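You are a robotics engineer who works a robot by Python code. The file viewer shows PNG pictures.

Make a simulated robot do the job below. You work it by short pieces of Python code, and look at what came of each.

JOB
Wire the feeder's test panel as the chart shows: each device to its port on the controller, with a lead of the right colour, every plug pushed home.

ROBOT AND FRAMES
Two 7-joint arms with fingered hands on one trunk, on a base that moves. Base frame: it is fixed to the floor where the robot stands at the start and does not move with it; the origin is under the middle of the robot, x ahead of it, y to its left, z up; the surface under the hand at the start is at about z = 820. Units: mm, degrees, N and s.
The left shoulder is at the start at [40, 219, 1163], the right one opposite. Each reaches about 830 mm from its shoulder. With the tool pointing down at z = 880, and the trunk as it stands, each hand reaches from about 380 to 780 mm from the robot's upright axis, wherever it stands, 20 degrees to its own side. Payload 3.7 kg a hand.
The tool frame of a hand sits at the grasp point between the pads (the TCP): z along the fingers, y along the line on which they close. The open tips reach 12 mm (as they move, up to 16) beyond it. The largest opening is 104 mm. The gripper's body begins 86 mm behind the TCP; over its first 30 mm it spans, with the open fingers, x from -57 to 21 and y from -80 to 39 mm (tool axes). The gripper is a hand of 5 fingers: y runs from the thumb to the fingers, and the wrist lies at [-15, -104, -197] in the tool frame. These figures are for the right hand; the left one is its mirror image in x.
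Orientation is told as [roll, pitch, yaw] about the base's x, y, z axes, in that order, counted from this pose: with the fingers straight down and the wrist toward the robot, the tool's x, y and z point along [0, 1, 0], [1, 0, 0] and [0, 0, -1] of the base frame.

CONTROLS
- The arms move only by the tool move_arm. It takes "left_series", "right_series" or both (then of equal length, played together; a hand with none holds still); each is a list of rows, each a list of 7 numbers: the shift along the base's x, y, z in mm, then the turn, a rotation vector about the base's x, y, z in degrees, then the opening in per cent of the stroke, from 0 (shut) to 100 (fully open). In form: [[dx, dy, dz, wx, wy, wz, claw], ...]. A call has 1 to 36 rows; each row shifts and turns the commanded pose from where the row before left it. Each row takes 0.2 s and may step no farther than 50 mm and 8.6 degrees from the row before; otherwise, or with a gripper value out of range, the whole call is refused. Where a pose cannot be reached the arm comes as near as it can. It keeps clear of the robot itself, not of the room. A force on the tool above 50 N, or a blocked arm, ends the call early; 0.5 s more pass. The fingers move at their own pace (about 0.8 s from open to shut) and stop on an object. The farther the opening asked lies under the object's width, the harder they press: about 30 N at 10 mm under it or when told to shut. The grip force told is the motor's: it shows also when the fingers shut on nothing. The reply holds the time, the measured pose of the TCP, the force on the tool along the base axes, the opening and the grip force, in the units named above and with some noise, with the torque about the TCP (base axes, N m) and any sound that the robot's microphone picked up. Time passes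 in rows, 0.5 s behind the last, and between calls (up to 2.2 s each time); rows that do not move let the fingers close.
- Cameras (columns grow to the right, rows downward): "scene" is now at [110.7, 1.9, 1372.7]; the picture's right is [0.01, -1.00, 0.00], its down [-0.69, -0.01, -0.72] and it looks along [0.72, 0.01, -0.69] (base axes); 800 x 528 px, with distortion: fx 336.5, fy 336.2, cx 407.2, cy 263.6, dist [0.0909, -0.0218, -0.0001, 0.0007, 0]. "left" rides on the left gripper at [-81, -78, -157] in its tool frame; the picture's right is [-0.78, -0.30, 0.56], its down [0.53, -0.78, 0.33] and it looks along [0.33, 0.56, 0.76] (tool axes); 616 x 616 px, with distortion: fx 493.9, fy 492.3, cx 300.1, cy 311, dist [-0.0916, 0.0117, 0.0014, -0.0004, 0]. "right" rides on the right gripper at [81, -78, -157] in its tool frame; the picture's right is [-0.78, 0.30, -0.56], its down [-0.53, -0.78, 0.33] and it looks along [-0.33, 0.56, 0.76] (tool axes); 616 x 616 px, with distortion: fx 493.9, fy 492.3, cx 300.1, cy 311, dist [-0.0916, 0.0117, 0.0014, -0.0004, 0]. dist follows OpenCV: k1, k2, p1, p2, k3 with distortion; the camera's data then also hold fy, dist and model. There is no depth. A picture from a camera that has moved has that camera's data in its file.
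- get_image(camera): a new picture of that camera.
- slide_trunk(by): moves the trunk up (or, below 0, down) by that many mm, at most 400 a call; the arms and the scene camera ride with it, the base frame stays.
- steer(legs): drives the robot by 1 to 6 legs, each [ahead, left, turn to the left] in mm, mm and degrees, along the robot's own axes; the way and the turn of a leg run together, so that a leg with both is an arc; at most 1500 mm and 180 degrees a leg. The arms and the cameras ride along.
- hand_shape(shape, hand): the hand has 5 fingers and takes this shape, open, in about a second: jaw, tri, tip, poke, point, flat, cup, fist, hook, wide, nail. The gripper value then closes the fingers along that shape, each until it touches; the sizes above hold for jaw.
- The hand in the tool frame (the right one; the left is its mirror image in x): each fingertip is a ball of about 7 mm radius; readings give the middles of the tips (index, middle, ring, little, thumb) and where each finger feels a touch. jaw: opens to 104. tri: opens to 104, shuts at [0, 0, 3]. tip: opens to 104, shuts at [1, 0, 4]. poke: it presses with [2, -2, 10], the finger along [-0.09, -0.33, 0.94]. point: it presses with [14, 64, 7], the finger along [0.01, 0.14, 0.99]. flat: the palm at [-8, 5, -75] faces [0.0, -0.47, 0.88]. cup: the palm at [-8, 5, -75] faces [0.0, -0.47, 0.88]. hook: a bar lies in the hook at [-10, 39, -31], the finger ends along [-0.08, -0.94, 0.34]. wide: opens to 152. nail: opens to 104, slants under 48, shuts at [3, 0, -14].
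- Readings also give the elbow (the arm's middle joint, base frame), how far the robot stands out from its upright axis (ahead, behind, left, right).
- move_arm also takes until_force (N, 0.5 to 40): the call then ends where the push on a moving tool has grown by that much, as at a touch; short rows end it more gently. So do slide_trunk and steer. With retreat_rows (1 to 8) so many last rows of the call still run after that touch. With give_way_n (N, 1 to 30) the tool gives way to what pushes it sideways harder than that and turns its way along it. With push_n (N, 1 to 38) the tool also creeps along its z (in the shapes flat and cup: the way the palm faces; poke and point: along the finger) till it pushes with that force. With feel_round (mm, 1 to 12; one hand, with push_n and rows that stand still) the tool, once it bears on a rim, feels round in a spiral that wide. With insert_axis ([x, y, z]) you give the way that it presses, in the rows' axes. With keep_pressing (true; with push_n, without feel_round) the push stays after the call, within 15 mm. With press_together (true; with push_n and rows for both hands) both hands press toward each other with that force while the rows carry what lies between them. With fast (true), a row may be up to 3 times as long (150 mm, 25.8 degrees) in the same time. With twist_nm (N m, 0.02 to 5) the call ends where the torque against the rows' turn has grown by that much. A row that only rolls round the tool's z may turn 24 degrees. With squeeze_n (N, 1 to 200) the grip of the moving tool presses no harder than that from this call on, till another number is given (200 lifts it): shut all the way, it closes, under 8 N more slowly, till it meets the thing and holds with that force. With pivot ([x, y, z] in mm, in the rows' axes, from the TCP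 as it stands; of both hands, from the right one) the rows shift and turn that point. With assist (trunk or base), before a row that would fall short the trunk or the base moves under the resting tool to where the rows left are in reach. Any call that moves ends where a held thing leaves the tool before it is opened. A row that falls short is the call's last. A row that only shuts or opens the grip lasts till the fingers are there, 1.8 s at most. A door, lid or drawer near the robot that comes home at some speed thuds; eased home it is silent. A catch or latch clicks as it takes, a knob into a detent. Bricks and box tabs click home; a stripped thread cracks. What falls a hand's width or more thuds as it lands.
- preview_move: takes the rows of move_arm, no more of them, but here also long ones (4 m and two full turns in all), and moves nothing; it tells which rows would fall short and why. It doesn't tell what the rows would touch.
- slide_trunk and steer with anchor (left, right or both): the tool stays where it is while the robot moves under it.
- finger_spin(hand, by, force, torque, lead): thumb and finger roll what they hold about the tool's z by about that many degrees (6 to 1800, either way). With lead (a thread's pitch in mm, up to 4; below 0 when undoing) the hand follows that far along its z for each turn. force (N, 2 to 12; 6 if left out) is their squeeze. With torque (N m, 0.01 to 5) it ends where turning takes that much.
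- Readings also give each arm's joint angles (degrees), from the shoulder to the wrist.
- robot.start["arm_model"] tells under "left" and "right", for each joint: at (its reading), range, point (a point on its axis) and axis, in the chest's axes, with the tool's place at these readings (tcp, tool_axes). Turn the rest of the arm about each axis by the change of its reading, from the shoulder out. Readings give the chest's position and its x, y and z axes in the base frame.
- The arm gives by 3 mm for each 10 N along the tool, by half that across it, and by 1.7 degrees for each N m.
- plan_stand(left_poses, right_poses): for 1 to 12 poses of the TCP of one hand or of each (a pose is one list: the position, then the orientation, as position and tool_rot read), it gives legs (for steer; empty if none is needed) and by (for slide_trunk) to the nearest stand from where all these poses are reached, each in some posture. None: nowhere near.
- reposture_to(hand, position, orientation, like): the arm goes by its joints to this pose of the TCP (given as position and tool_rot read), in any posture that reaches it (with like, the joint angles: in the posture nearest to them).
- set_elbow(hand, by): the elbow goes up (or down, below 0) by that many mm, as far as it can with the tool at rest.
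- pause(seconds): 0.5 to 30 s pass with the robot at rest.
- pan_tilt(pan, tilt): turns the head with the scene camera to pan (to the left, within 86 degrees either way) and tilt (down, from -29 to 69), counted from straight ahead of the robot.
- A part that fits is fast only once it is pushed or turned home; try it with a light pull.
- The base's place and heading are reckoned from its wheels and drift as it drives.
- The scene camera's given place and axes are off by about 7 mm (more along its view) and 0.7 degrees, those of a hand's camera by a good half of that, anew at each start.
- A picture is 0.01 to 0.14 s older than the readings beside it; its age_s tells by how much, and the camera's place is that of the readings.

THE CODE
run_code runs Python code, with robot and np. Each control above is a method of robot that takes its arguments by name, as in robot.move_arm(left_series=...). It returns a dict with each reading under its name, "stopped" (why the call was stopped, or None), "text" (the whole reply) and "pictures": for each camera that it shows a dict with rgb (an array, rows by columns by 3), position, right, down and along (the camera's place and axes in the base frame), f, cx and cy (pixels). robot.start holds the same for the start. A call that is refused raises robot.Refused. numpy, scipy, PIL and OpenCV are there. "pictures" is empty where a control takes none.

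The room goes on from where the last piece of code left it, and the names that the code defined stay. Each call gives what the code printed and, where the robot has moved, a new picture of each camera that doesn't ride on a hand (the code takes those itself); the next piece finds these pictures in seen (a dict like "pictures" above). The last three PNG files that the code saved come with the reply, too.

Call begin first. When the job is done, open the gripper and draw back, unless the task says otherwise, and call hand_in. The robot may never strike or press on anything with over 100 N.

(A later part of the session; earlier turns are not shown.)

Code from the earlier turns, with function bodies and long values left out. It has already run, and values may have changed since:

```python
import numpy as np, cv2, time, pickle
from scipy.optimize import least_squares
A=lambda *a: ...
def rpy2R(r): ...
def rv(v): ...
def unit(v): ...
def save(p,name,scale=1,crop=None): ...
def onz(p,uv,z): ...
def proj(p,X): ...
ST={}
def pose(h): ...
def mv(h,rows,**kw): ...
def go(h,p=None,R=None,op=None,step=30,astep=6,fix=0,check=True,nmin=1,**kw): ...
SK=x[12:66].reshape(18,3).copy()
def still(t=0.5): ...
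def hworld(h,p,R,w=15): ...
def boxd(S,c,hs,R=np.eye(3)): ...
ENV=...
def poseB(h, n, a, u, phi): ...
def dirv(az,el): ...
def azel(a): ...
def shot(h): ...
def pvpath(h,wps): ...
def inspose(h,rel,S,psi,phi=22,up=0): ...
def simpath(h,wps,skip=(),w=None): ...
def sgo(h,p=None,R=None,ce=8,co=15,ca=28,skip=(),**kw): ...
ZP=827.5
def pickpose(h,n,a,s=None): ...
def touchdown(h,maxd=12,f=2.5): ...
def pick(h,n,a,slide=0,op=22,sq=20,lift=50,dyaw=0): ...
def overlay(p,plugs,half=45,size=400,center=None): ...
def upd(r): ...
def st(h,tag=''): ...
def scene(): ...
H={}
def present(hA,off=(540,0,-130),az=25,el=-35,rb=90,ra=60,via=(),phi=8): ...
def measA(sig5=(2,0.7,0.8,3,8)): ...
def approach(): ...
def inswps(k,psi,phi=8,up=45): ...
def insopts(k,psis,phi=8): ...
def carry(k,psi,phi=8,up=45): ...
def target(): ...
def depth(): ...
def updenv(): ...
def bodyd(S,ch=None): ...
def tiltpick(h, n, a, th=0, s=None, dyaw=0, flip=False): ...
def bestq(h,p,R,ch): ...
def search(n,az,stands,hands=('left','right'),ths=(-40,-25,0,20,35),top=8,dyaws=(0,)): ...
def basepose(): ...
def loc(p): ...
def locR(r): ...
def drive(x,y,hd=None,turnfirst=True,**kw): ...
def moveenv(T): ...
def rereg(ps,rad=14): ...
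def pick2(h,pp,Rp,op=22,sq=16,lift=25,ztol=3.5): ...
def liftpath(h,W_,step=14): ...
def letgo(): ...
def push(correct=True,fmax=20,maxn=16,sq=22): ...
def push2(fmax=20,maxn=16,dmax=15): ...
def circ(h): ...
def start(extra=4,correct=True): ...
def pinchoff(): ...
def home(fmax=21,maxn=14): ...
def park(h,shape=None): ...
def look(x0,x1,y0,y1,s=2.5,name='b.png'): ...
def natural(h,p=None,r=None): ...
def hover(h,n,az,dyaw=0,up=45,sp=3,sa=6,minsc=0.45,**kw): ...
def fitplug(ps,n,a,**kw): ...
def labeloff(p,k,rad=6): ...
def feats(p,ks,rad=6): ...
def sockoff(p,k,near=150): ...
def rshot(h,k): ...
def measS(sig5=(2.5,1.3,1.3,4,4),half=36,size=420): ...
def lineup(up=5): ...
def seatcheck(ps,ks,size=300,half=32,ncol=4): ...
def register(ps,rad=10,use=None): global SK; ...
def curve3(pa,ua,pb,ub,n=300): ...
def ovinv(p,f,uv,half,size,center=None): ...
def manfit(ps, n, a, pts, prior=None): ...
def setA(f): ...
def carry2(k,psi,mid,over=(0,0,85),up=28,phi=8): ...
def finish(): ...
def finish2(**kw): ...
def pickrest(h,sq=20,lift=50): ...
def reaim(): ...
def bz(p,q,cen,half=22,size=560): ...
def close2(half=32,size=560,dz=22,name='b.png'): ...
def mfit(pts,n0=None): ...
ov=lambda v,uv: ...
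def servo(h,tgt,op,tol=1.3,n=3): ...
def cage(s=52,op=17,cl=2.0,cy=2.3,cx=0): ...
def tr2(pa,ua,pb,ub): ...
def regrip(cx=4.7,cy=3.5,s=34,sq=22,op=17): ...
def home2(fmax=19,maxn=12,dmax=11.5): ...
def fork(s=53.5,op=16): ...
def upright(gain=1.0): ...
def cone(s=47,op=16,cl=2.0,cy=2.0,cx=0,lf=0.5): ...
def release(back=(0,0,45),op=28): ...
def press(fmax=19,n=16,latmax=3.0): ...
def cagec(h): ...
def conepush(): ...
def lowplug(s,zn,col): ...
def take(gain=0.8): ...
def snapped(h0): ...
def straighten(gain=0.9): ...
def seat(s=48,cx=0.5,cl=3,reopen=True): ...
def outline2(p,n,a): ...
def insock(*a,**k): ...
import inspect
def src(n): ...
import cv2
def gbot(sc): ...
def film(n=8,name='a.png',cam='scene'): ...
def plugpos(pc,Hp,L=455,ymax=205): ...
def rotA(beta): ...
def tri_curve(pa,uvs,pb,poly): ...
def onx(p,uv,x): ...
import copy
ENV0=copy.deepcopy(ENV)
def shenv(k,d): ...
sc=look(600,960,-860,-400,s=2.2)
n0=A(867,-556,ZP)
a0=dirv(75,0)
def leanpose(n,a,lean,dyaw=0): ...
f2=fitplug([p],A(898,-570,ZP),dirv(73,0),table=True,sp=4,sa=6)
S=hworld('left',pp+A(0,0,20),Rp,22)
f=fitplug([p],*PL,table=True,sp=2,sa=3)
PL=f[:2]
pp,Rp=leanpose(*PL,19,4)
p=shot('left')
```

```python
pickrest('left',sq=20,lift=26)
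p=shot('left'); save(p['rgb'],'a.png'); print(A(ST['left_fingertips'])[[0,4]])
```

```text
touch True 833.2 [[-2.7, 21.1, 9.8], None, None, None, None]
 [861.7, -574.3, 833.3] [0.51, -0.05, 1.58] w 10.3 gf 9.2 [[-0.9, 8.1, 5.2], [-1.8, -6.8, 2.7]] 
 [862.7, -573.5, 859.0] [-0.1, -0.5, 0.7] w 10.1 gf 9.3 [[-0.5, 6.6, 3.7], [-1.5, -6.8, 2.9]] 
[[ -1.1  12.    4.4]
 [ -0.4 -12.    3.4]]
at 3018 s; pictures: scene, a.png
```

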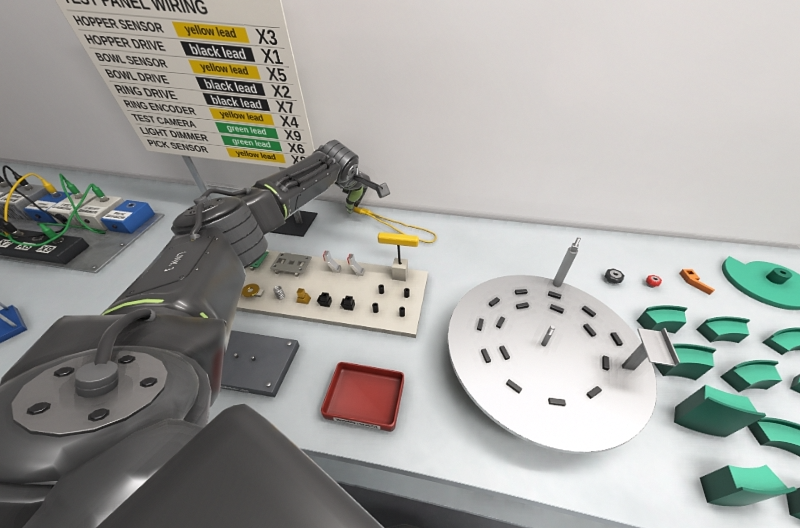

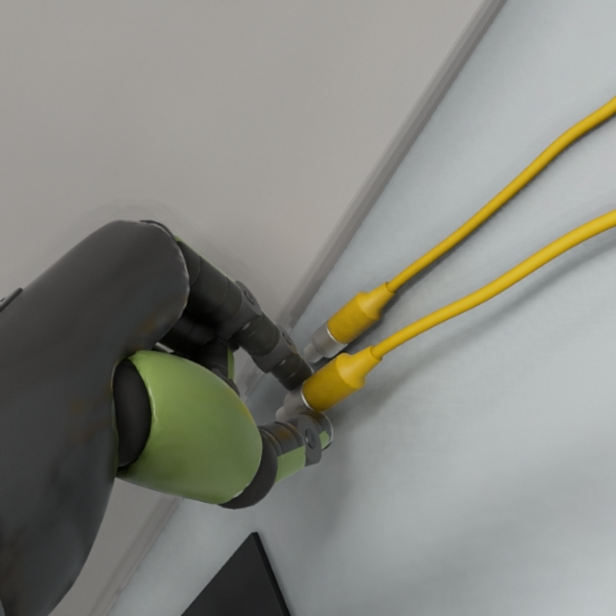

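```python
p,R=pose('left'); R2=rv([0,0,11])@R
W_=[(A(808,-598,850),R2),(A(808,-598,834),R2)]
print(pvpath('left',W_),simpath('left',W_,skip=('table',)))
pv_,Rv_=pickpose('left',A(809,-580,ZP),dirv(84,0)); S=hworld('left',pv_,Rv_,22); print({k:round(boxd(S,*ENV[k]).min()) for k in ('chart','wall','key','upr')})
S=hworld('left',*W_[1],22); print({k:round(boxd(S,*ENV[k]).min()) for k in ('chart','wall','key','upr')})
```

```text
ok ((np.float64(5.934807260738268), 'key'), (np.float64(48.955729228117406), 'key'), np.float64(328.2041726250912))
{'chart': 36, 'wall': 60, 'key': 32, 'upr': 62}
{'chart': 66, 'wall': 60, 'key': 6, 'upr': 61}
at 3018 s; pictures: scene
```

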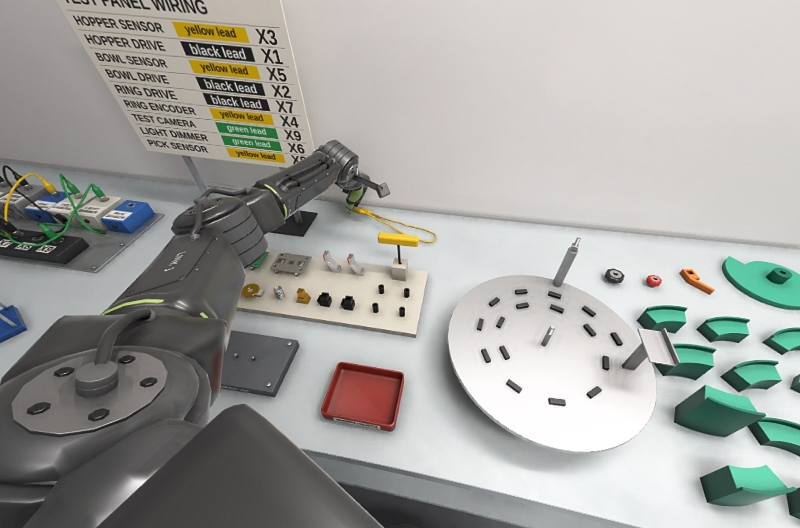

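```python
res=[]
for x in (810,825,840):
    for y in (-595,-610,-625):
        for az in (75,85,95):
            a_=dirv(az,0); pv_,Rv_=pickpose('left',A(x,y,ZP)+a_*17,a_); d={}
            for dz in (0,45):
                S=hworld('left',pv_+A(0,0,dz),Rv_,22)
                for k in ('chart','wall','key','upr'): d[k]=min(d.get(k,999),round(boxd(S,*ENV[k]).min()))
            res.append((min(d.values()),x,y,az,d))
for r in sorted(res,key=lambda r:-r[0])[:6]: print(r)
```

```text
(39, 825, -625, 85, {'chart': 46, 'wall': 39, 'key': 46, 'upr': 81})
(39, 825, -625, 95, {'chart': 45, 'wall': 39, 'key': 44, 'upr': 81})
(37, 810, -625, 95, {'chart': 46, 'wall': 54, 'key': 37, 'upr': 67})
(36, 825, -625, 75, {'chart': 38, 'wall': 41, 'key': 36, 'upr': 82})
(35, 810, -625, 85, {'chart': 47, 'wall': 54, 'key': 35, 'upr': 66})
(32, 810, -610, 85, {'chart': 32, 'wall': 56, 'key': 35, 'upr': 66})
at 3018 s; pictures: none, as the robot has not moved
```

```python
pv_,Rv_=leanpose(A(822,-625,ZP)+dirv(86,0)*17,dirv(86,0),7,0)
W_=[(pv_+A(0,0,20),Rv_)]
print(pvpath('left',W_),simpath('left',W_,skip=('table',)))
go('left',*W_[0],step=6,astep=2,until_force=4); print(ST['stopped']); st('left')
go('left',pv_+A(0,0,5),Rv_,step=4,until_force=3); print(ST['stopped'])
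t=touchdown('left',8); st('left',str(t))
mv('left',[[0,0,0.5,0,0,0,10],[0,0,0,0,0,0,16],[0,0,0,0,0,0,22],[0,0,0,0,0,0,22]])
p,R=pose('left'); go('left',p+A(0,0,40),step=8); still()
p_=shot('left'); f=fitplug([p_],A(822,-625,ZP)+dirv(86,0)*17,dirv(86,0),table=True,sp=5,sa=8); print(f[0],azel(f[1]),f[2])
save(overlay(p_,[f[:2]],75,500),'h.png')
```

```text
ok ((np.float64(19.54974379822204), 'wall'), (np.float64(69.43380979166677), 'key'), np.float64(328.20417264029527))
None
 [822.0, -628.4, 853.0] [-0.3, 0.9, 0.3] w 10.2 gf 9.3 [[-1.5, 6.6, 4.1], [-0.9, -7.5, 3.2]] 
None
True [820.8, -626.1, 832.2] [-0.3, 0.3, 2.2] w 10.2 gf 12.2 [[-0.3, 7.3, 4.1], [-0.7, -6.4, 3.0]] stopped in row 7 (left hand): the force on the tool changed 
[ 824.82 -608.61  827.5 ] [84.  0.] 0.7183111015398567
at 3028 s; pictures: scene, h.png
```

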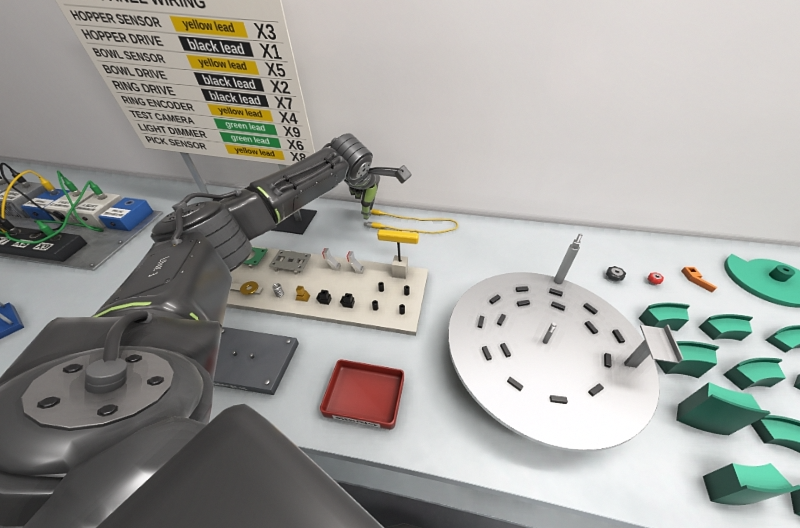

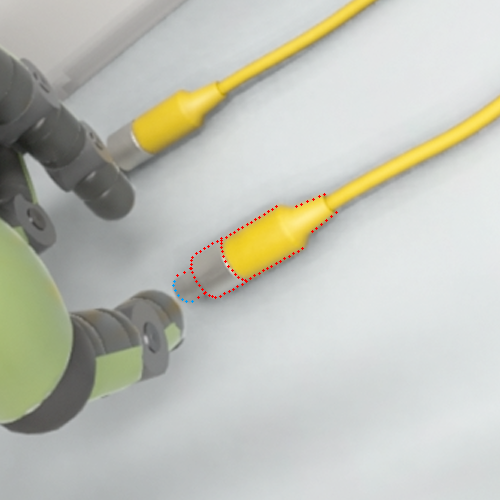

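```python
PL=hover('left',f[0][:2],84,up=40)
pick('left',*PL,sq=20,lift=40)
p=shot('left'); save(p['rgb'],'a.png'); print(A(ST['left_fingertips'])[[0,4]])
```

```text
plug [ 824.74 -610.53  827.5 ] [83.8  0. ] 0.72
touch True 832.7 [[-3.1, 20.4, 11.9], None, None, None, None]
left p [822.9, -629.1, 831.9] rot [-0.2, 0.4, -6.3] F [0.1, 0.9, 1.0] w 10.1 gf 19.9 q [54, 53, -51, 57, 52, -53, 28] stop None
[[-1.2, 7.4, 3.7], None, None, None, [-0.8, -7.6, 2.4]]
left p [822.3, -628.5, 871.6] rot [-0.2, 0.4, -6.3] F [-0.3, -0.3, -0.1] w 10.1 gf 20.0 q [57, 55, -50, 61, 53, -58, 28] stop None
[[-1.8, 7.2, 3.1], None, None, None, [0.0, -7.2, 3.4]]
[[ -1.6  10.9   4.9]
 [  0.2 -12.    2.1]]
at 3037 s; pictures: scene, h.png, a.png
```

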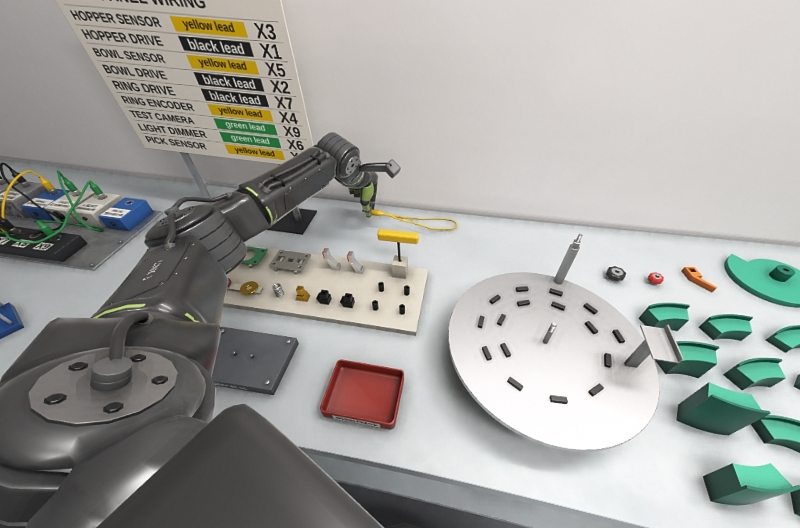

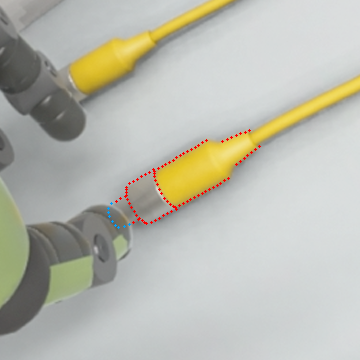

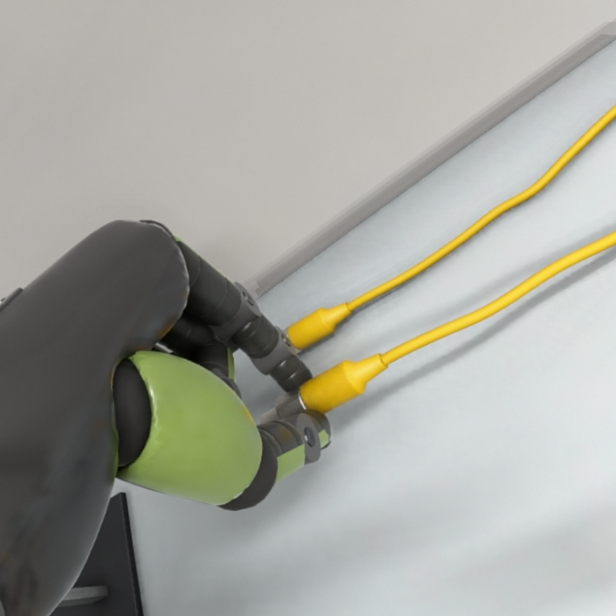

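```python
W_=[(A(822,-660,1000),rpy2R([0,-10,-10])),(A(822,-680,1180),rpy2R([0,-32,-16])),(A(822,-680,1300),rpy2R([0,-48,-20]))]
liftpath('left',W_,step=12); still()
```

```text
ok ((np.float64(43.15556231663325), 'wall'), (np.float64(96.50368741227061), 'chart'), np.float64(328.2041683454913))
 [822.7, -660.1, 1002.1] [-0.7, -0.2, 0.1] w 10.1 gf 20.3 [[-0.8, 7.0, 2.6], [-0.5, -7.4, 2.5]] 
 [824.6, -679.6, 1181.6] [0.4, -0.9, -0.4] w 10.0 gf 19.7 [[-0.9, 6.3, 3.0], [-0.3, -6.3, 3.7]] 
 [820.0, -680.3, 1297.3] [0.5, -0.5, -0.6] w 9.7 gf 19.5 [[-0.6, 6.1, 2.9], [0.2, -6.8, 3.2]]
at 3048 s; pictures: scene
```

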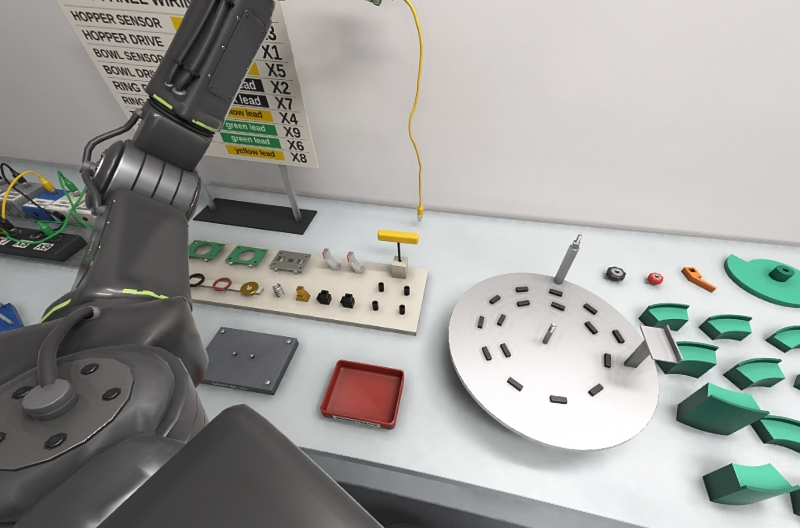

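```python
liftpath('left',[(A(815,-680,1500),rpy2R([0,-62,-25]))],step=12); still(4); film(8)
```

```text
ok ((np.float64(65.05705726891696), 'wall'), (np.float64(175.0151205352445), 'chart'), np.float64(328.20416765750446))
 [815.9, -678.1, 1500.9] [-0.2, 0.4, -1.2] w 7.9 gf 20.1 [[-0.7, 6.7, 3.3], [-1.1, -7.2, 3.3]]
at 3064 s; pictures: scene, a.png
```

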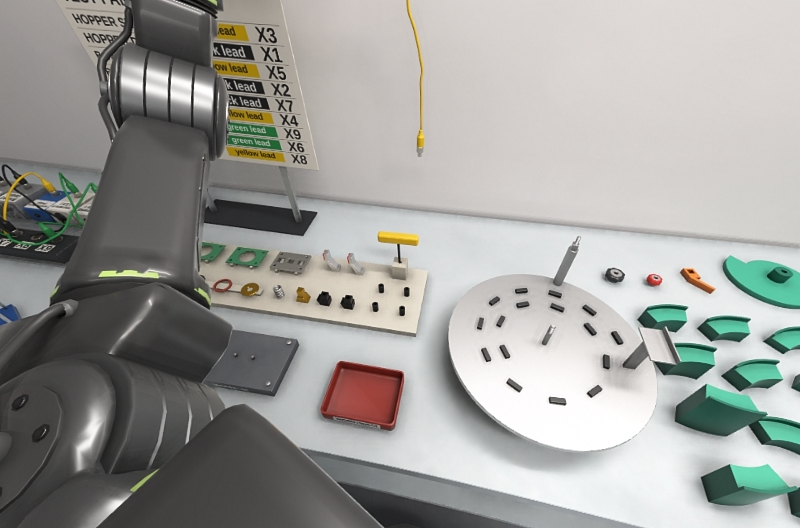

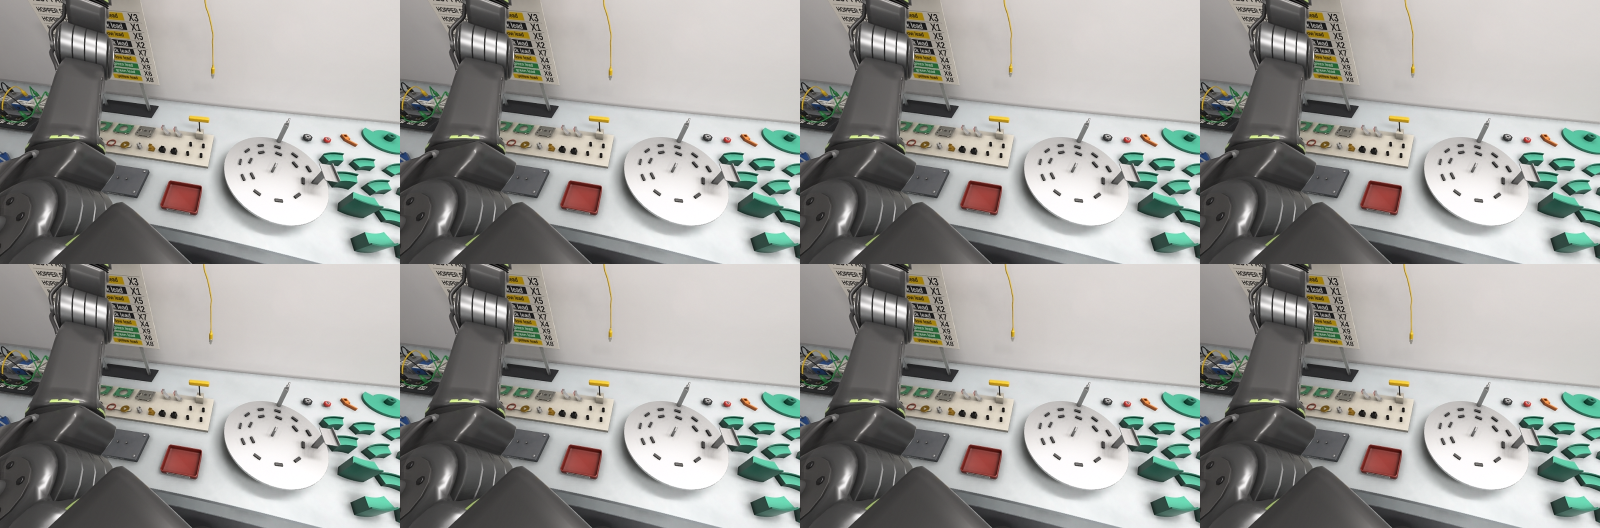

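```python
liftpath('left',[(loc((470,190,1495)),locR((0,-58,-22)))],step=10)
upd(robot.pan_tilt(pan=0,tilt=45))
drive(10,-770,-4.0); st('left')
sc=scene(); save(sc['rgb'],'a.png')
drive(65,140,-4.0); st('left')
```

```text
ok ((np.float64(85.91770666846702), 'wall'), (np.float64(232.06425983116316), 'chart'), np.float64(328.20413460219066))
 [540.2, -851.5, 1493.5] [-0.4, -0.4, -0.5] w 8.0 gf 20.6 [[-1.0, 8.0, 4.2], [-1.7, -7.7, 2.7]] 
base [9.4, -777.0, -3.6] None
 [492.1, -613.7, 1493.4] [0.1, -0.3, -0.3] w 8.3 gf 19.8 [[-1.4, 6.9, 4.8], [-0.5, -7.2, 2.9]] 
base [68.8, 149.2, -5.6] None
 [556.8, 293.8, 1494.2] [0.1, 0.2, -0.2] w 8.3 gf 19.8 [[-0.2, 7.3, 3.9], [-0.6, -7.0, 3.1]]
at 3086 s; pictures: scene, a.png
```

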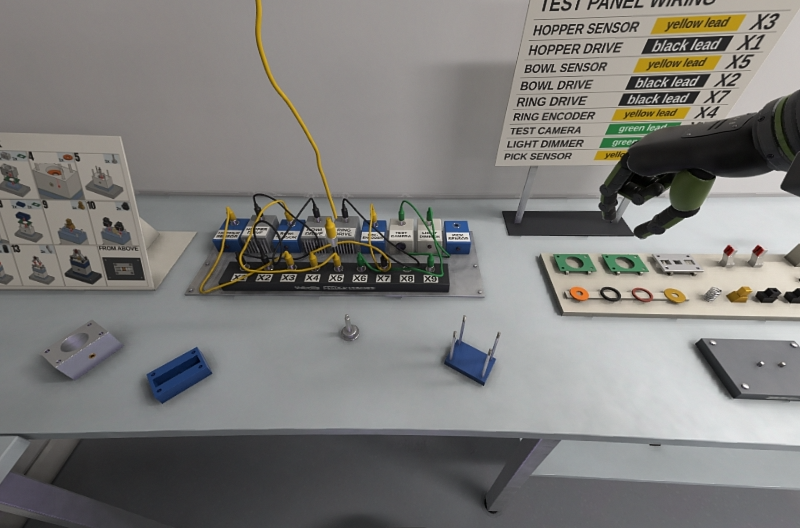

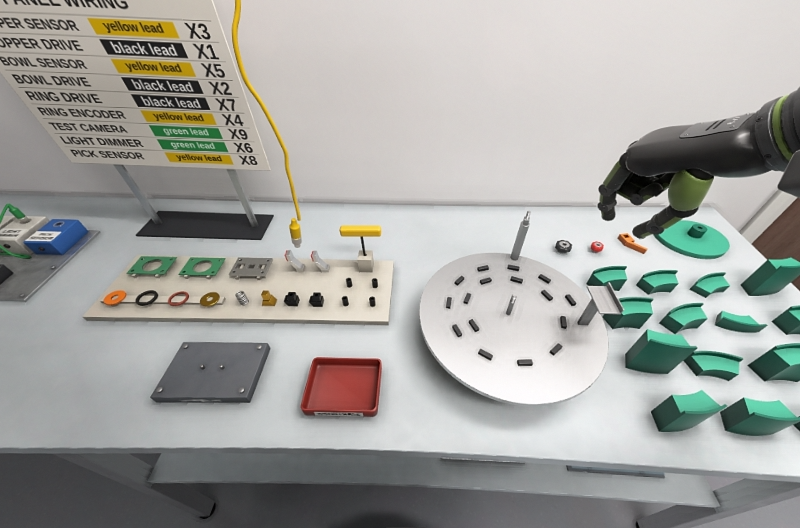

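```python
ENV.clear(); ENV.update(copy.deepcopy(ENV0))
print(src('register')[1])
sc=scene()
im=cv2.resize(sc['rgb'][190:310,170:500],None,fx=4,fy=4,interpolation=cv2.INTER_CUBIC).copy()
for s_ in SK:
    u=np.ravel(proj(sc,s_)); cv2.circle(im,(int((u[0]-170)*4),int((u[1]-190)*4)),3,(255,0,0),-1)
save(im,'a.png')
```

```text
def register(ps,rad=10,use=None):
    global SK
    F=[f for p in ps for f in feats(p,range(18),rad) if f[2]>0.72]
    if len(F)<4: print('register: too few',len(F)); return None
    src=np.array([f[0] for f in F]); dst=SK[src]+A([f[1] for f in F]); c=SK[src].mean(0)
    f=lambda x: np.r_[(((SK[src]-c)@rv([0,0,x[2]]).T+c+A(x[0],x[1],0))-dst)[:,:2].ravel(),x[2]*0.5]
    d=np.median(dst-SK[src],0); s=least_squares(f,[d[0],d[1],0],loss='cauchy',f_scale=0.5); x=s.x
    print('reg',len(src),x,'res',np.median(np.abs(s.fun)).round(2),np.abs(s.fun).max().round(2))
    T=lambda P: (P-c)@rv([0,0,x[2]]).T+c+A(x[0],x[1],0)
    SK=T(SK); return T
at 3088 s; pictures: a.png
```

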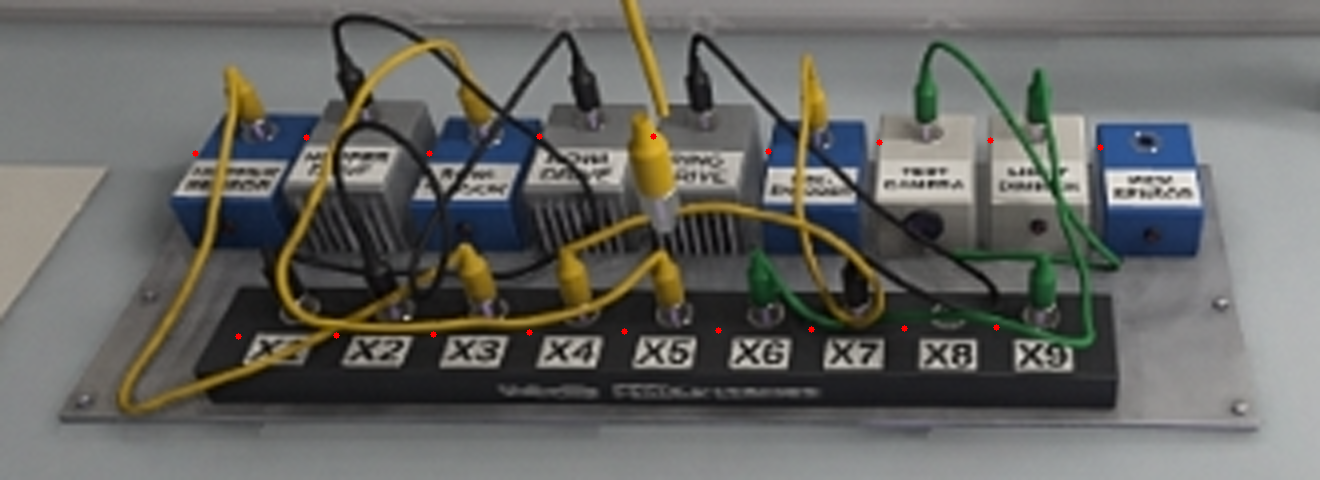

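```python
def coarse(sc,pts):
    global SK
    ks=list(pts); dst=np.array([onz(sc,pts[k],SK[k][2]) for k in ks]); srcp=SK[ks]; c=srcp.mean(0)
    f_=lambda x: (((srcp-c)@rv([0,0,x[2]]).T+c+A(x[0],x[1],0))-dst)[:,:2].ravel()
    s=least_squares(f_,[0,0,0]); x=s.x; print(x,s.fun.round(1))
    T=lambda P: (P-c)@rv([0,0,x[2]]).T+c+A(x[0],x[1],0)
    SK=T(SK); moveenv(T)
cp=lambda u,v:(170+u/4,190+v/4)
coarse(sc,{0:cp(259,130),8:cp(1145,140),9:cp(298,310),17:cp(1042,314),14:cp(765,314)})
T=rereg([sc],8); print(SK[8],SK[16],basepose())
```

```text
[ 11.68 -26.84  -1.6 ] [-0.8  0.   0.2 -0.5  0.5 -0.2 -0.7  0.8  0.9 -0.2]
reg 10 [ 1.05  0.85 -0.05] res 0.1 0.52
[799.76 -41.83 865.4 ] [674.39  90.77 855.07] [ 68.8 149.2  -5.6]
at 3088 s; pictures: none, as the robot has not moved
```

```python
drive(134,125,-4.5)
liftpath('left',[(A(595,200,1450),locR((0,-58,-25)))],step=8)
still(8); T=rereg([scene()],8); film(8)
print(ENV['spindle'][0],ENV['posts'][0],SK[16])
```

```text
base [135.2, 122.9, -4.5] None
ok ((np.float64(390.5095726849123), 'wall'), (np.float64(299.60241157642656), 'cab'), np.float64(328.19110287970693))
 [594.7, 202.3, 1449.2] [-0.7, -0.1, -0.5] w 8.3 gf 20.1 [[-1.0, 7.4, 3.8], [-1.2, -7.1, 4.0]] 
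reg 9 [-0.27  0.03 -0.03] res 0.04 0.35
[552.38 216.59 848.  ] [462.13  -3.55 870.  ] [674.05  90.82 855.07]
at 3110 s; pictures: scene, a.png
```

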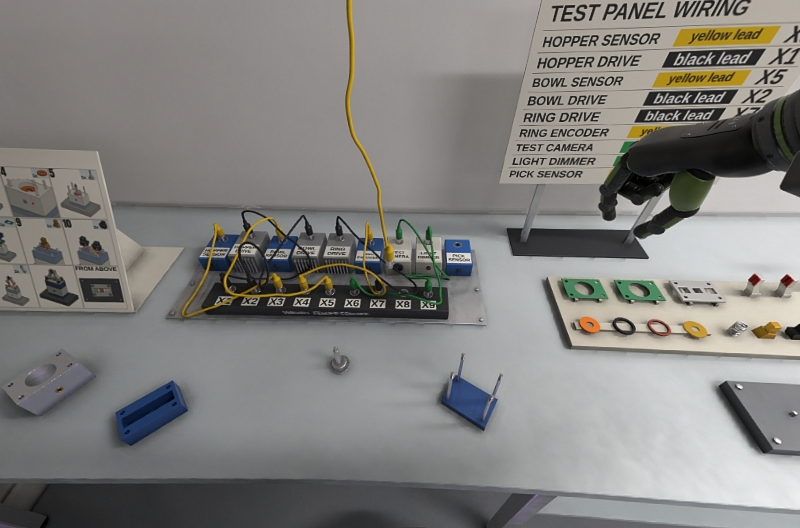

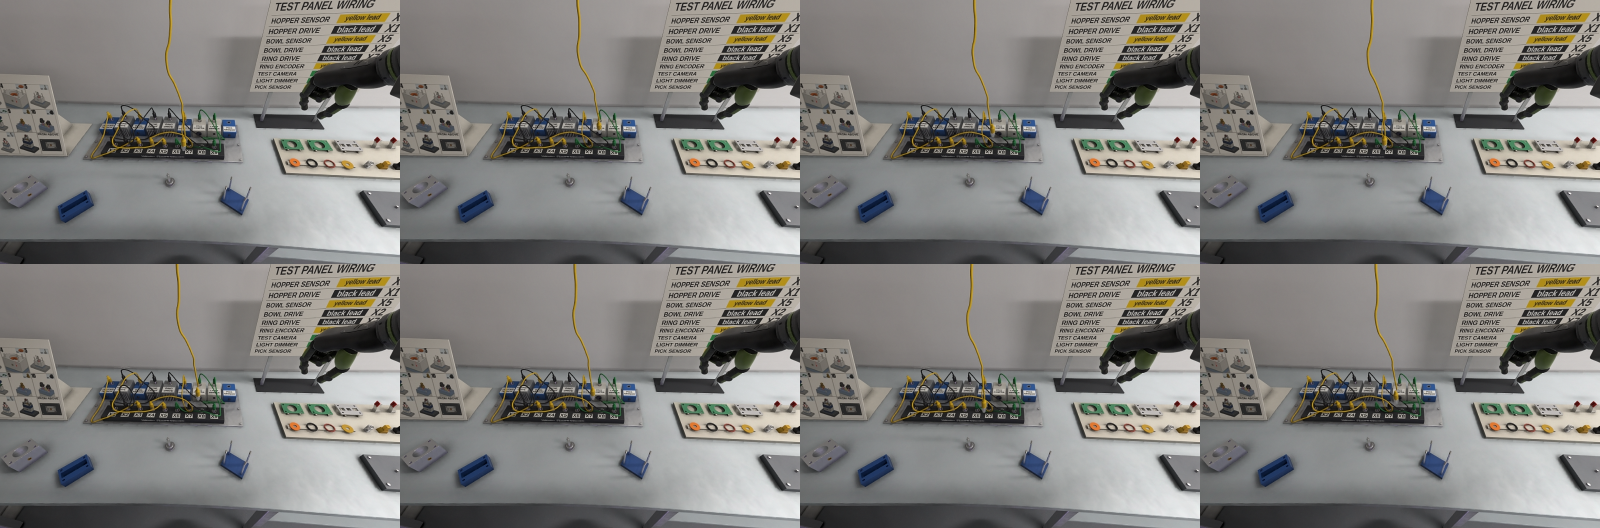

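```python
sc=scene()
print('chart left edge',onx(sc,(498,181),ENV['chart'][0][0]+10),onx(sc,(540,0),ENV['chart'][0][0]+20),ENV['chart'][0], ENV['chart'][0]+ENV['chart'][2]@A(0,205,0))
print('foot',[onz(sc,u,822).round() for u in [(506,228),(512,254)]],'leg',onz(sc,(524,241),822).round())
rel=(A(-3.3,-1.5,40),unit(A(-0.1,-0.08,0.99)))
for psi in (-30,-15,0,15,30,45):
    p,R=inspose('right',rel,SK[8],psi,phi=8,up=0); d={}
    for dz in (-10,45,90):
        S=hworld('right',p+A(0,0,dz),R,25)
        for k in ('chart','chartlegs','plug7'): d[k]=min(d.get(k,999),round(boxd(S,*ENV[k]).min()))
    print(psi,d)
```

```text
chart left edge [ 853.92 -125.71  991.38] [ 863.92 -129.83 1285.56] [ 843.92 -319.44 1130.  ] [ 860.93 -115.15 1130.  ]
foot [array([ 898., -192.,  822.]), array([ 801., -179.,  822.])] leg [ 845. -221.  822.]
-30 {'chart': 46, 'chartlegs': 94, 'plug7': 44}
-15 {'chart': 39, 'chartlegs': 85, 'plug7': 49}
0 {'chart': 28, 'chartlegs': 81, 'plug7': 52}
15 {'chart': 20, 'chartlegs': 79, 'plug7': 45}
30 {'chart': 19, 'chartlegs': 80, 'plug7': 38}
45 {'chart': 19, 'chartlegs': 68, 'plug7': 31}
at 3112 s; pictures: none, as the robot has not moved
```

```python
liftpath('left',[(A(578,208,1420),locR((0,-56,-26)))],step=5)
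still(8)
liftpath('left',[(A(578,208,1300),locR((0,-50,-29))),(A(580,195,1265),locR((0,-44,-32))),(A(600,150,1200),locR((0,-35,-35)))],step=10)
still()
```

```text
ok ((np.float64(414.52772690699055), 'wall'), (np.float64(292.38097275239903), 'cab'), np.float64(328.1877666091876))
 [576.4, 207.7, 1420.5] [-0.5, 0.3, -0.7] w 8.9 gf 19.8 [[-1.0, 6.6, 2.8], [-1.2, -7.1, 3.4]] 
ok ((np.float64(279.3192674601577), 'cab'), (np.float64(208.58899260076458), 'block'), np.float64(269.8888003919936))
 [576.8, 209.1, 1300.1] [0.8, 0.1, -1.1] w 8.7 gf 19.9 [[-1.2, 6.9, 3.2], [-1.4, -7.5, 2.9]] 
 [580.5, 193.6, 1264.4] [0.5, 0.0, -0.5] w 8.7 gf 19.9 [[-0.9, 6.8, 2.6], [-1.3, -8.1, 2.9]] 
 [601.7, 151.1, 1199.8] [-1.4, -1.0, 0.0] w 8.7 gf 19.8 [[-0.6, 6.5, 3.3], [-0.9, -7.1, 2.9]]
at 3135 s; pictures: scene
```

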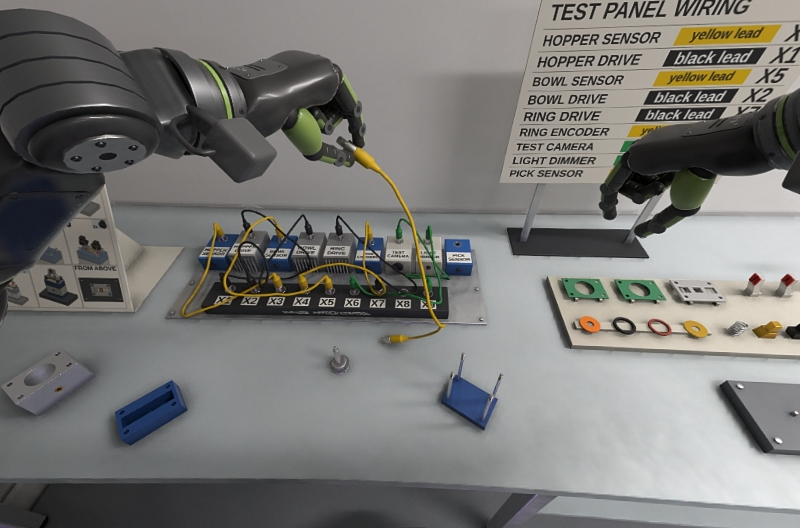

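```python
park('right','tri')
present('left')
```

```text
inA [17.21  1.97 -0.82] [ 0.95  0.08 -0.31] 0.38 off [-0.27 -0.04 -0.66] inB [68.34 -3.21 47.2 ] [-0.43  0.1   0.9 ]
at 3146 s; pictures: scene, a.png
```

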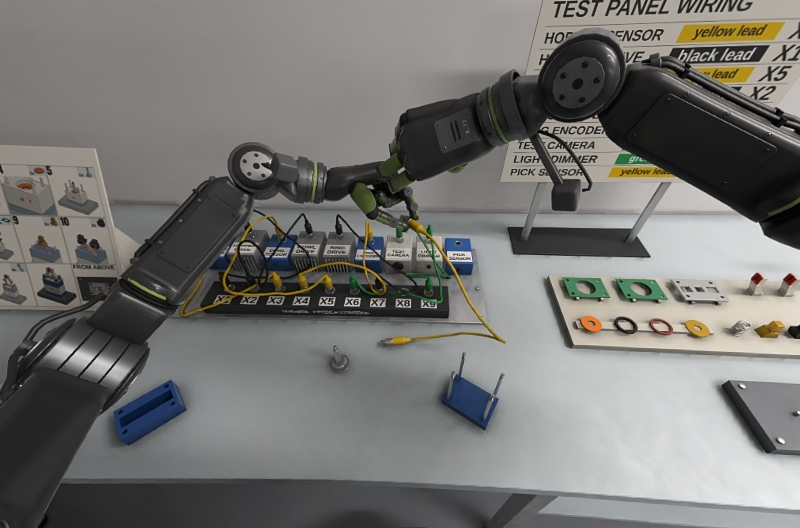

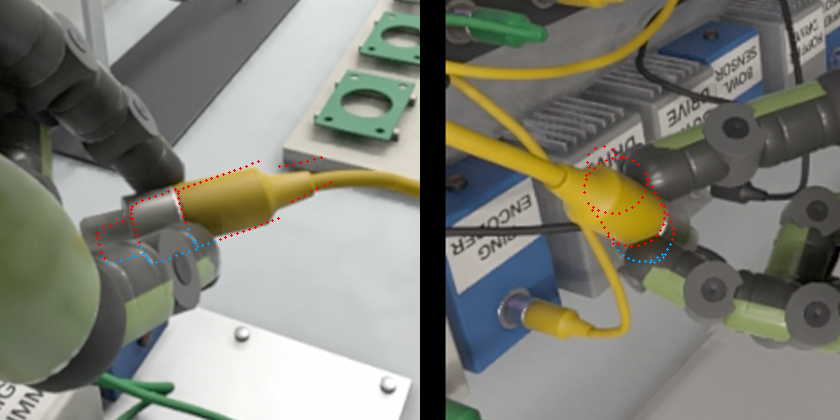

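```python
H['relA']=(H['relA'][0],unit(A(0.8,0.06,-0.6)))
measA(sig5=(2.5,0.8,0.8,4,10))
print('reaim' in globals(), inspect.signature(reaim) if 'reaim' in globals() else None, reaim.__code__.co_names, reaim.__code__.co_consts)
```

```text
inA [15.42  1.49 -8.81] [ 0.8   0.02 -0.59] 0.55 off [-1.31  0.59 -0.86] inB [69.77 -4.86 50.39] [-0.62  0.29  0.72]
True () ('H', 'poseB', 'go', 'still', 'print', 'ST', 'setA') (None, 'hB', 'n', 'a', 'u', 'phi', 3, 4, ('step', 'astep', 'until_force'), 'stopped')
at 3146 s; pictures: a.png
```

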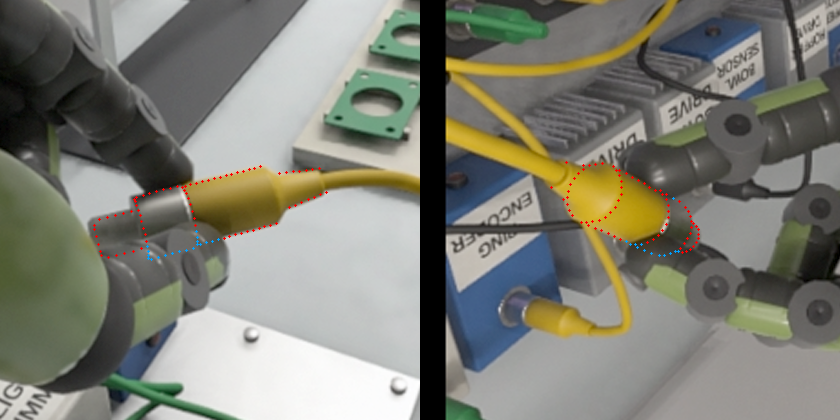

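```python
hA,hB=H['hA'],H['hB']; print(azel(H['a']),H['n'])
SB=37
pB,RB=poseB(hB,H['n'],H['a'],H['u'],8); u=unit(H['u']-H['a']*(H['a']@H['u']))
W_=[(pB-RB[:,2]*30+u*60,RB),(pB+u*25-RB[:,2]*8,RB),(pB,RB)]
print(pvpath(hB,W_),simpath(hB,W_))
pA,RA=pose(hA)
for ang in (15,25):
    Q=rv(RA[:,1]*ang*-1); 
    for sgn in (1,-1):
        Q=rv(RA[:,1]*ang*sgn); print(ang*sgn,azel(Q@H['a']),pvpath(hA,[(pA,Q@RA)]),simpath(hA,[(pA,Q@RA)]))
```

```text
[37.6 -2.1] [ 677.33   92.39 1040.19]
ok ((np.float64(58.838795645689274), 'posts'), (np.float64(105.0123200942596), 'jig'), np.float64(6.07613685212586))
15 [43.8 11.6] ok ((np.float64(125.90027890610779), 'cab'), (np.float64(109.30472783767084), 'block'), np.float64(-1.9907828020528733))
-15 [ 31.2 -15.7] ok ((np.float64(77.2414846825094), 'cab'), (np.float64(72.70325120713204), 'cab'), np.float64(27.230546857670085))
25 [48.2 20.6] ok ((np.float64(125.90027890610779), 'cab'), (np.float64(109.30472783767084), 'block'), np.float64(-15.568258403683338))
-25 [ 26.5 -24.7] ok ((np.float64(49.138401393115714), 'cab'), (np.float64(48.09893465077221), 'cab'), np.float64(27.230546857670085))
at 3146 s; pictures: scene
```

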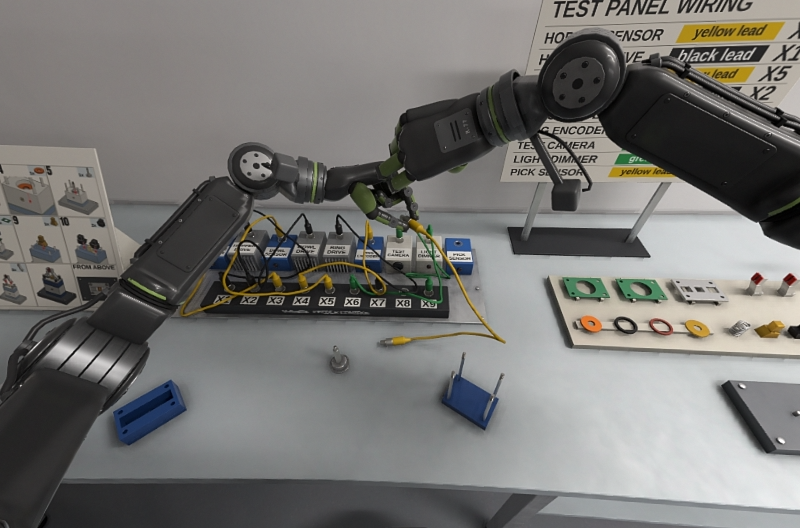

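```python
H['u']=u
sgo(hB,*W_[0],op=30,step=15,astep=5,co=5); still(); measA()
approach()
```

```text
inA [16.43  1.24 -9.65] [ 0.78  0.04 -0.63] 0.45 off [-0.11  0.45 -1.22] inB [59.97 -1.39 44.38] [-0.18  0.01  0.98]
inA [16.6   1.36 -8.71] [ 0.81  0.04 -0.59] 0.4 off [ 0.81  0.24 -1.44] inB [-2.22 -0.46  2.07] [-0.1  -0.02  1.  ]
at 3155 s; pictures: scene, a.png
```

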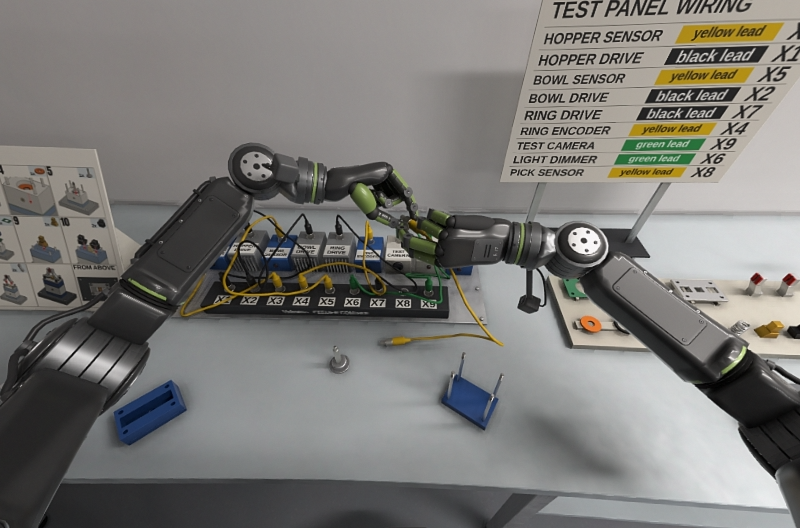

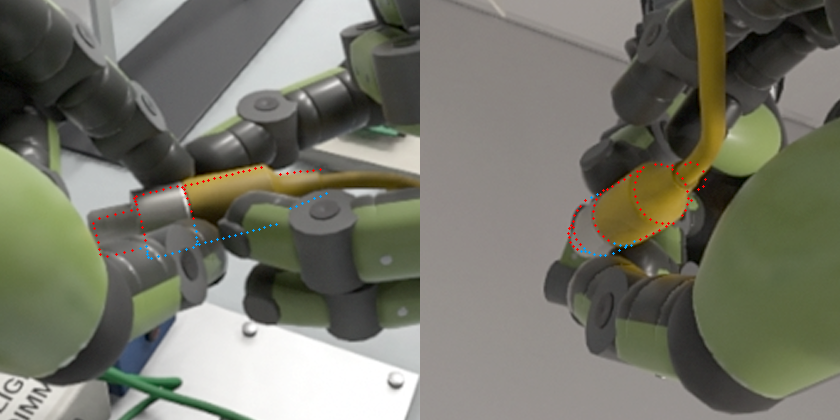

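```python
take()
insopts(8,[-40,-30,-20,-10,0])
```

```text
2.5% [646.1, 68.8, 1042.5] [1.42, -1.79, 0.47] w 8.7 gf 19.9 [[6.5, 7.0, 2.8], [-5.5, 4.0, 6.9], [0.0, -6.6, 1.6]] 
    [[8.6, 10.8, 2.8], [-9.2, 7.0, 2.0], [-0.5, -9.4, 1.4]]
alone [645.7, 69.3, 1042.4] [0.0, 0.1, 0.8] w 10.0 gf 16.0 [[6.0, 7.8, 3.4], [-6.4, 5.2, 5.4], [-1.3, -5.2, 2.1]] 
    [[9.3, 10.5, 3.7], [-10.1, 7.8, 1.7], [-0.5, -9.4, 1.4]]
inB [-1.2  -2.41 39.83] [-0.06 -0.11  0.99] 0.53 off [ 0.53 -0.68  1.44]
-40 hand 6 posts arm -14 posts other 48 ok
-30 hand 11 posts arm -20 posts other 60 ok
-20 hand 16 posts arm 100 jig other 74 ok
-10 hand 22 posts arm 100 jig other 93 ok
0 hand 27 posts arm 101 jig other 114 ok
at 3164 s; pictures: scene, a.png
```

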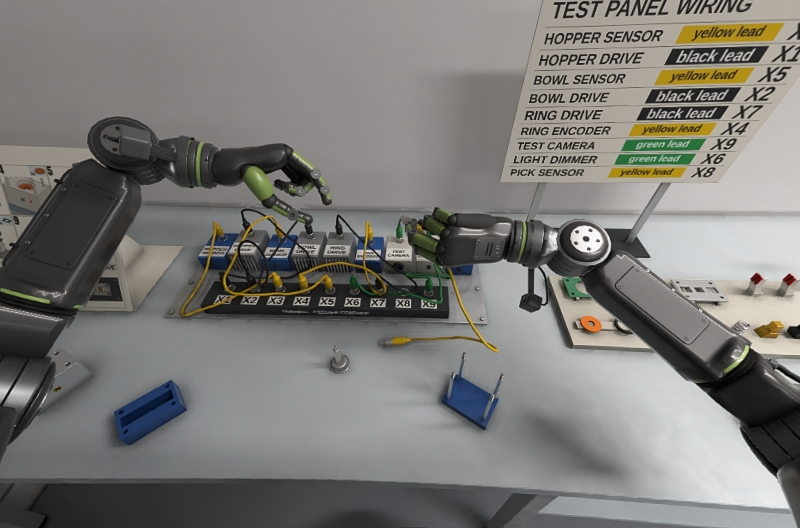

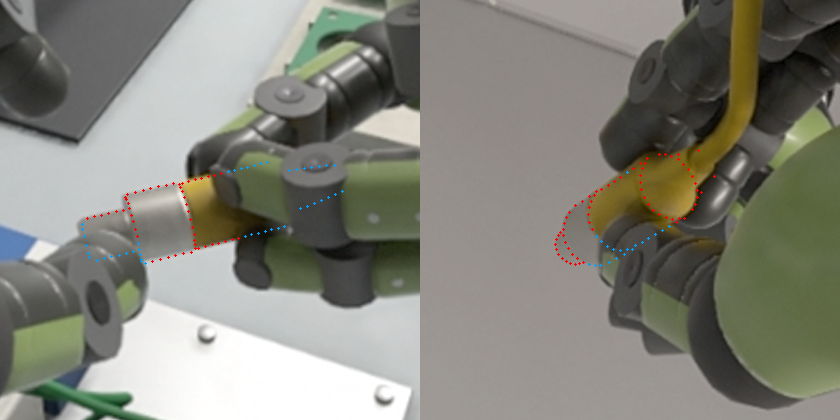

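```python
SB=36; H['s']=36.5
p0,R0=pose('right'); a_=R0@H['relB'][1]; ax=unit(np.cross(a_,A(0,0,-1)))
R1=rv(ax*50)@R0
for psi in (-25,-15):
    p,R=inspose('right',H['relB'],SK[8],psi,phi=8,up=0)
    W_=[(p0+A(15,-10,50),R1),(A(700,0,1070),R),(p+A(-20,12,95),R),(p+A(0,0,35),R),(p-A(0,0,10),R)]
    print(psi,pvpath('right',W_),simpath('right',W_,skip=('ctrl','dev')))
```

```text
-25 32 rows: short: row 20, 21, 22, 23, 24, 25, 26, 27, 28, 29, 30 (row 20: joint 6 at its end (1 is at the shoulder); short by 1.0 mm and 3. ((np.float64(-23.614459997369394), 'chart'), (np.float64(70.75369373403265), 'chart'), np.float64(112.09944185641655))
-15 32 rows: short: row 20, 21, 22, 23, 24, 25, 26, 27, 28, 29, 30 (row 20: joint 6 at its end (1 is at the shoulder); short by 1.0 mm and 3. ((np.float64(-45.95916312618064), 'chart'), (np.float64(70.8502848591886), 'chart'), np.float64(112.09944185641655))
at 3164 s; pictures: scene
```

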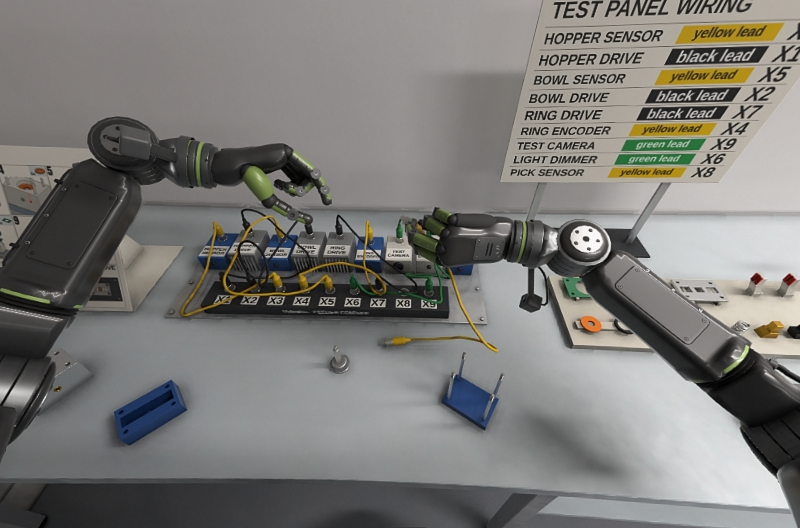

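```python
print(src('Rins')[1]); print(ST['right_joint angles'],ST['right_elbow'],ST['right_tool_rot'],H['relB'],ST['right_grip_width'])
for w in W_:
    S=hworld('right',*w,10); d=boxd(S,*ENV['chart']); print(w[0].round(),(w[1][:,2]).round(2),(w[1][:,1]).round(2),round(d.min()),S[d.argmin()].round())
```

```text
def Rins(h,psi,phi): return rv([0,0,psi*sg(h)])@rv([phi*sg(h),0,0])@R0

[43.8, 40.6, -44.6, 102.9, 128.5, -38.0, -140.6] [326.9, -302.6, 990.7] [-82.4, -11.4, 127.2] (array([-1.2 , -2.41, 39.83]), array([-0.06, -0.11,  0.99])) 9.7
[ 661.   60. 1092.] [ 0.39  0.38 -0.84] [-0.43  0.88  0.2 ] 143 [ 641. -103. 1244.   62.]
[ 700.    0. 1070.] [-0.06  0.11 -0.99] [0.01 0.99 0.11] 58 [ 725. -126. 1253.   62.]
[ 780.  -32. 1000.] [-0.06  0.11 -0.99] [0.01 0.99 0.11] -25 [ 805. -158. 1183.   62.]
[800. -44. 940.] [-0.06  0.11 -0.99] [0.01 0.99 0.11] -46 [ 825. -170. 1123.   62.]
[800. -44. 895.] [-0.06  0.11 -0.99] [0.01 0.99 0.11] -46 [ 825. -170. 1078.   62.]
at 3164 s; pictures: none, as the robot has not moved
```

```python
Rh0=R0.copy()
R0=np.array([[0,1,0],[1,0,0],[0,0,-1.]]).T
import dis,types
mine=set('Z T W_ f p R a n u S d c w e es res rel ps r m q t pk im out tip pl pr Rb hh Rw X ok cp ax pv_ Q L s x0 y0 th col al off R1 R2 RA RB pA pB pp Rp n0 a0 Rd Pd W2 R_ P_ wr dz az el x y k i j sc f2 nb ab nA aA hA hB ang beta o u_ p_ a_ pt Rt Rr Wl t0 ts ims pcs pcs0 lean dy pit yaw roll psi sgn Rc p0 pB0 RB0 pp_ sc0 Rv_ S2'.split())
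used={}
def scan(co,name):
    for ins in dis.get_instructions(co):
        if ins.opname=='LOAD_GLOBAL' and ins.argval in mine: used.setdefault(ins.argval,set()).add(name)
    for cc in co.co_consts:
        if isinstance(cc,types.CodeType): scan(cc,name)
for nm,fn in list(globals().items()):
    if isinstance(fn,types.FunctionType) and fn.__globals__ is globals(): scan(fn.__code__,nm)
print(used)
print(rpy2R([0,0,0]), np.abs(pose('right')[1]-Rh0).max())
for psi in (-25,-15):
    p,R=inspose('right',H['relB'],SK[8],psi,phi=8,up=0)
    W_=[(p0+A(15,-10,50),R1),(A(700,0,1070),R),(p+A(-20,12,95),R),(p+A(0,0,35),R),(p-A(0,0,10),R)]
    print(psi,pvpath('right',W_),simpath('right',W_,skip=('ctrl','dev')))
```

```text
{'ps': {'ov'}, 'hA': {'rotA'}, 'a': {'rotA'}}
[[ 0.  1.  0.]
 [ 1.  0.  0.]
 [ 0.  0. -1.]] 0.0
-25 ok ((np.float64(46.05921633989892), 'plug7'), (np.float64(114.09153830963095), 'jig'), np.float64(97.71776129125979))
-15 ok ((np.float64(41.78952862205505), 'chart'), (np.float64(114.09153830963095), 'jig'), np.float64(107.98197696488799))
at 3164 s; pictures: scene
```

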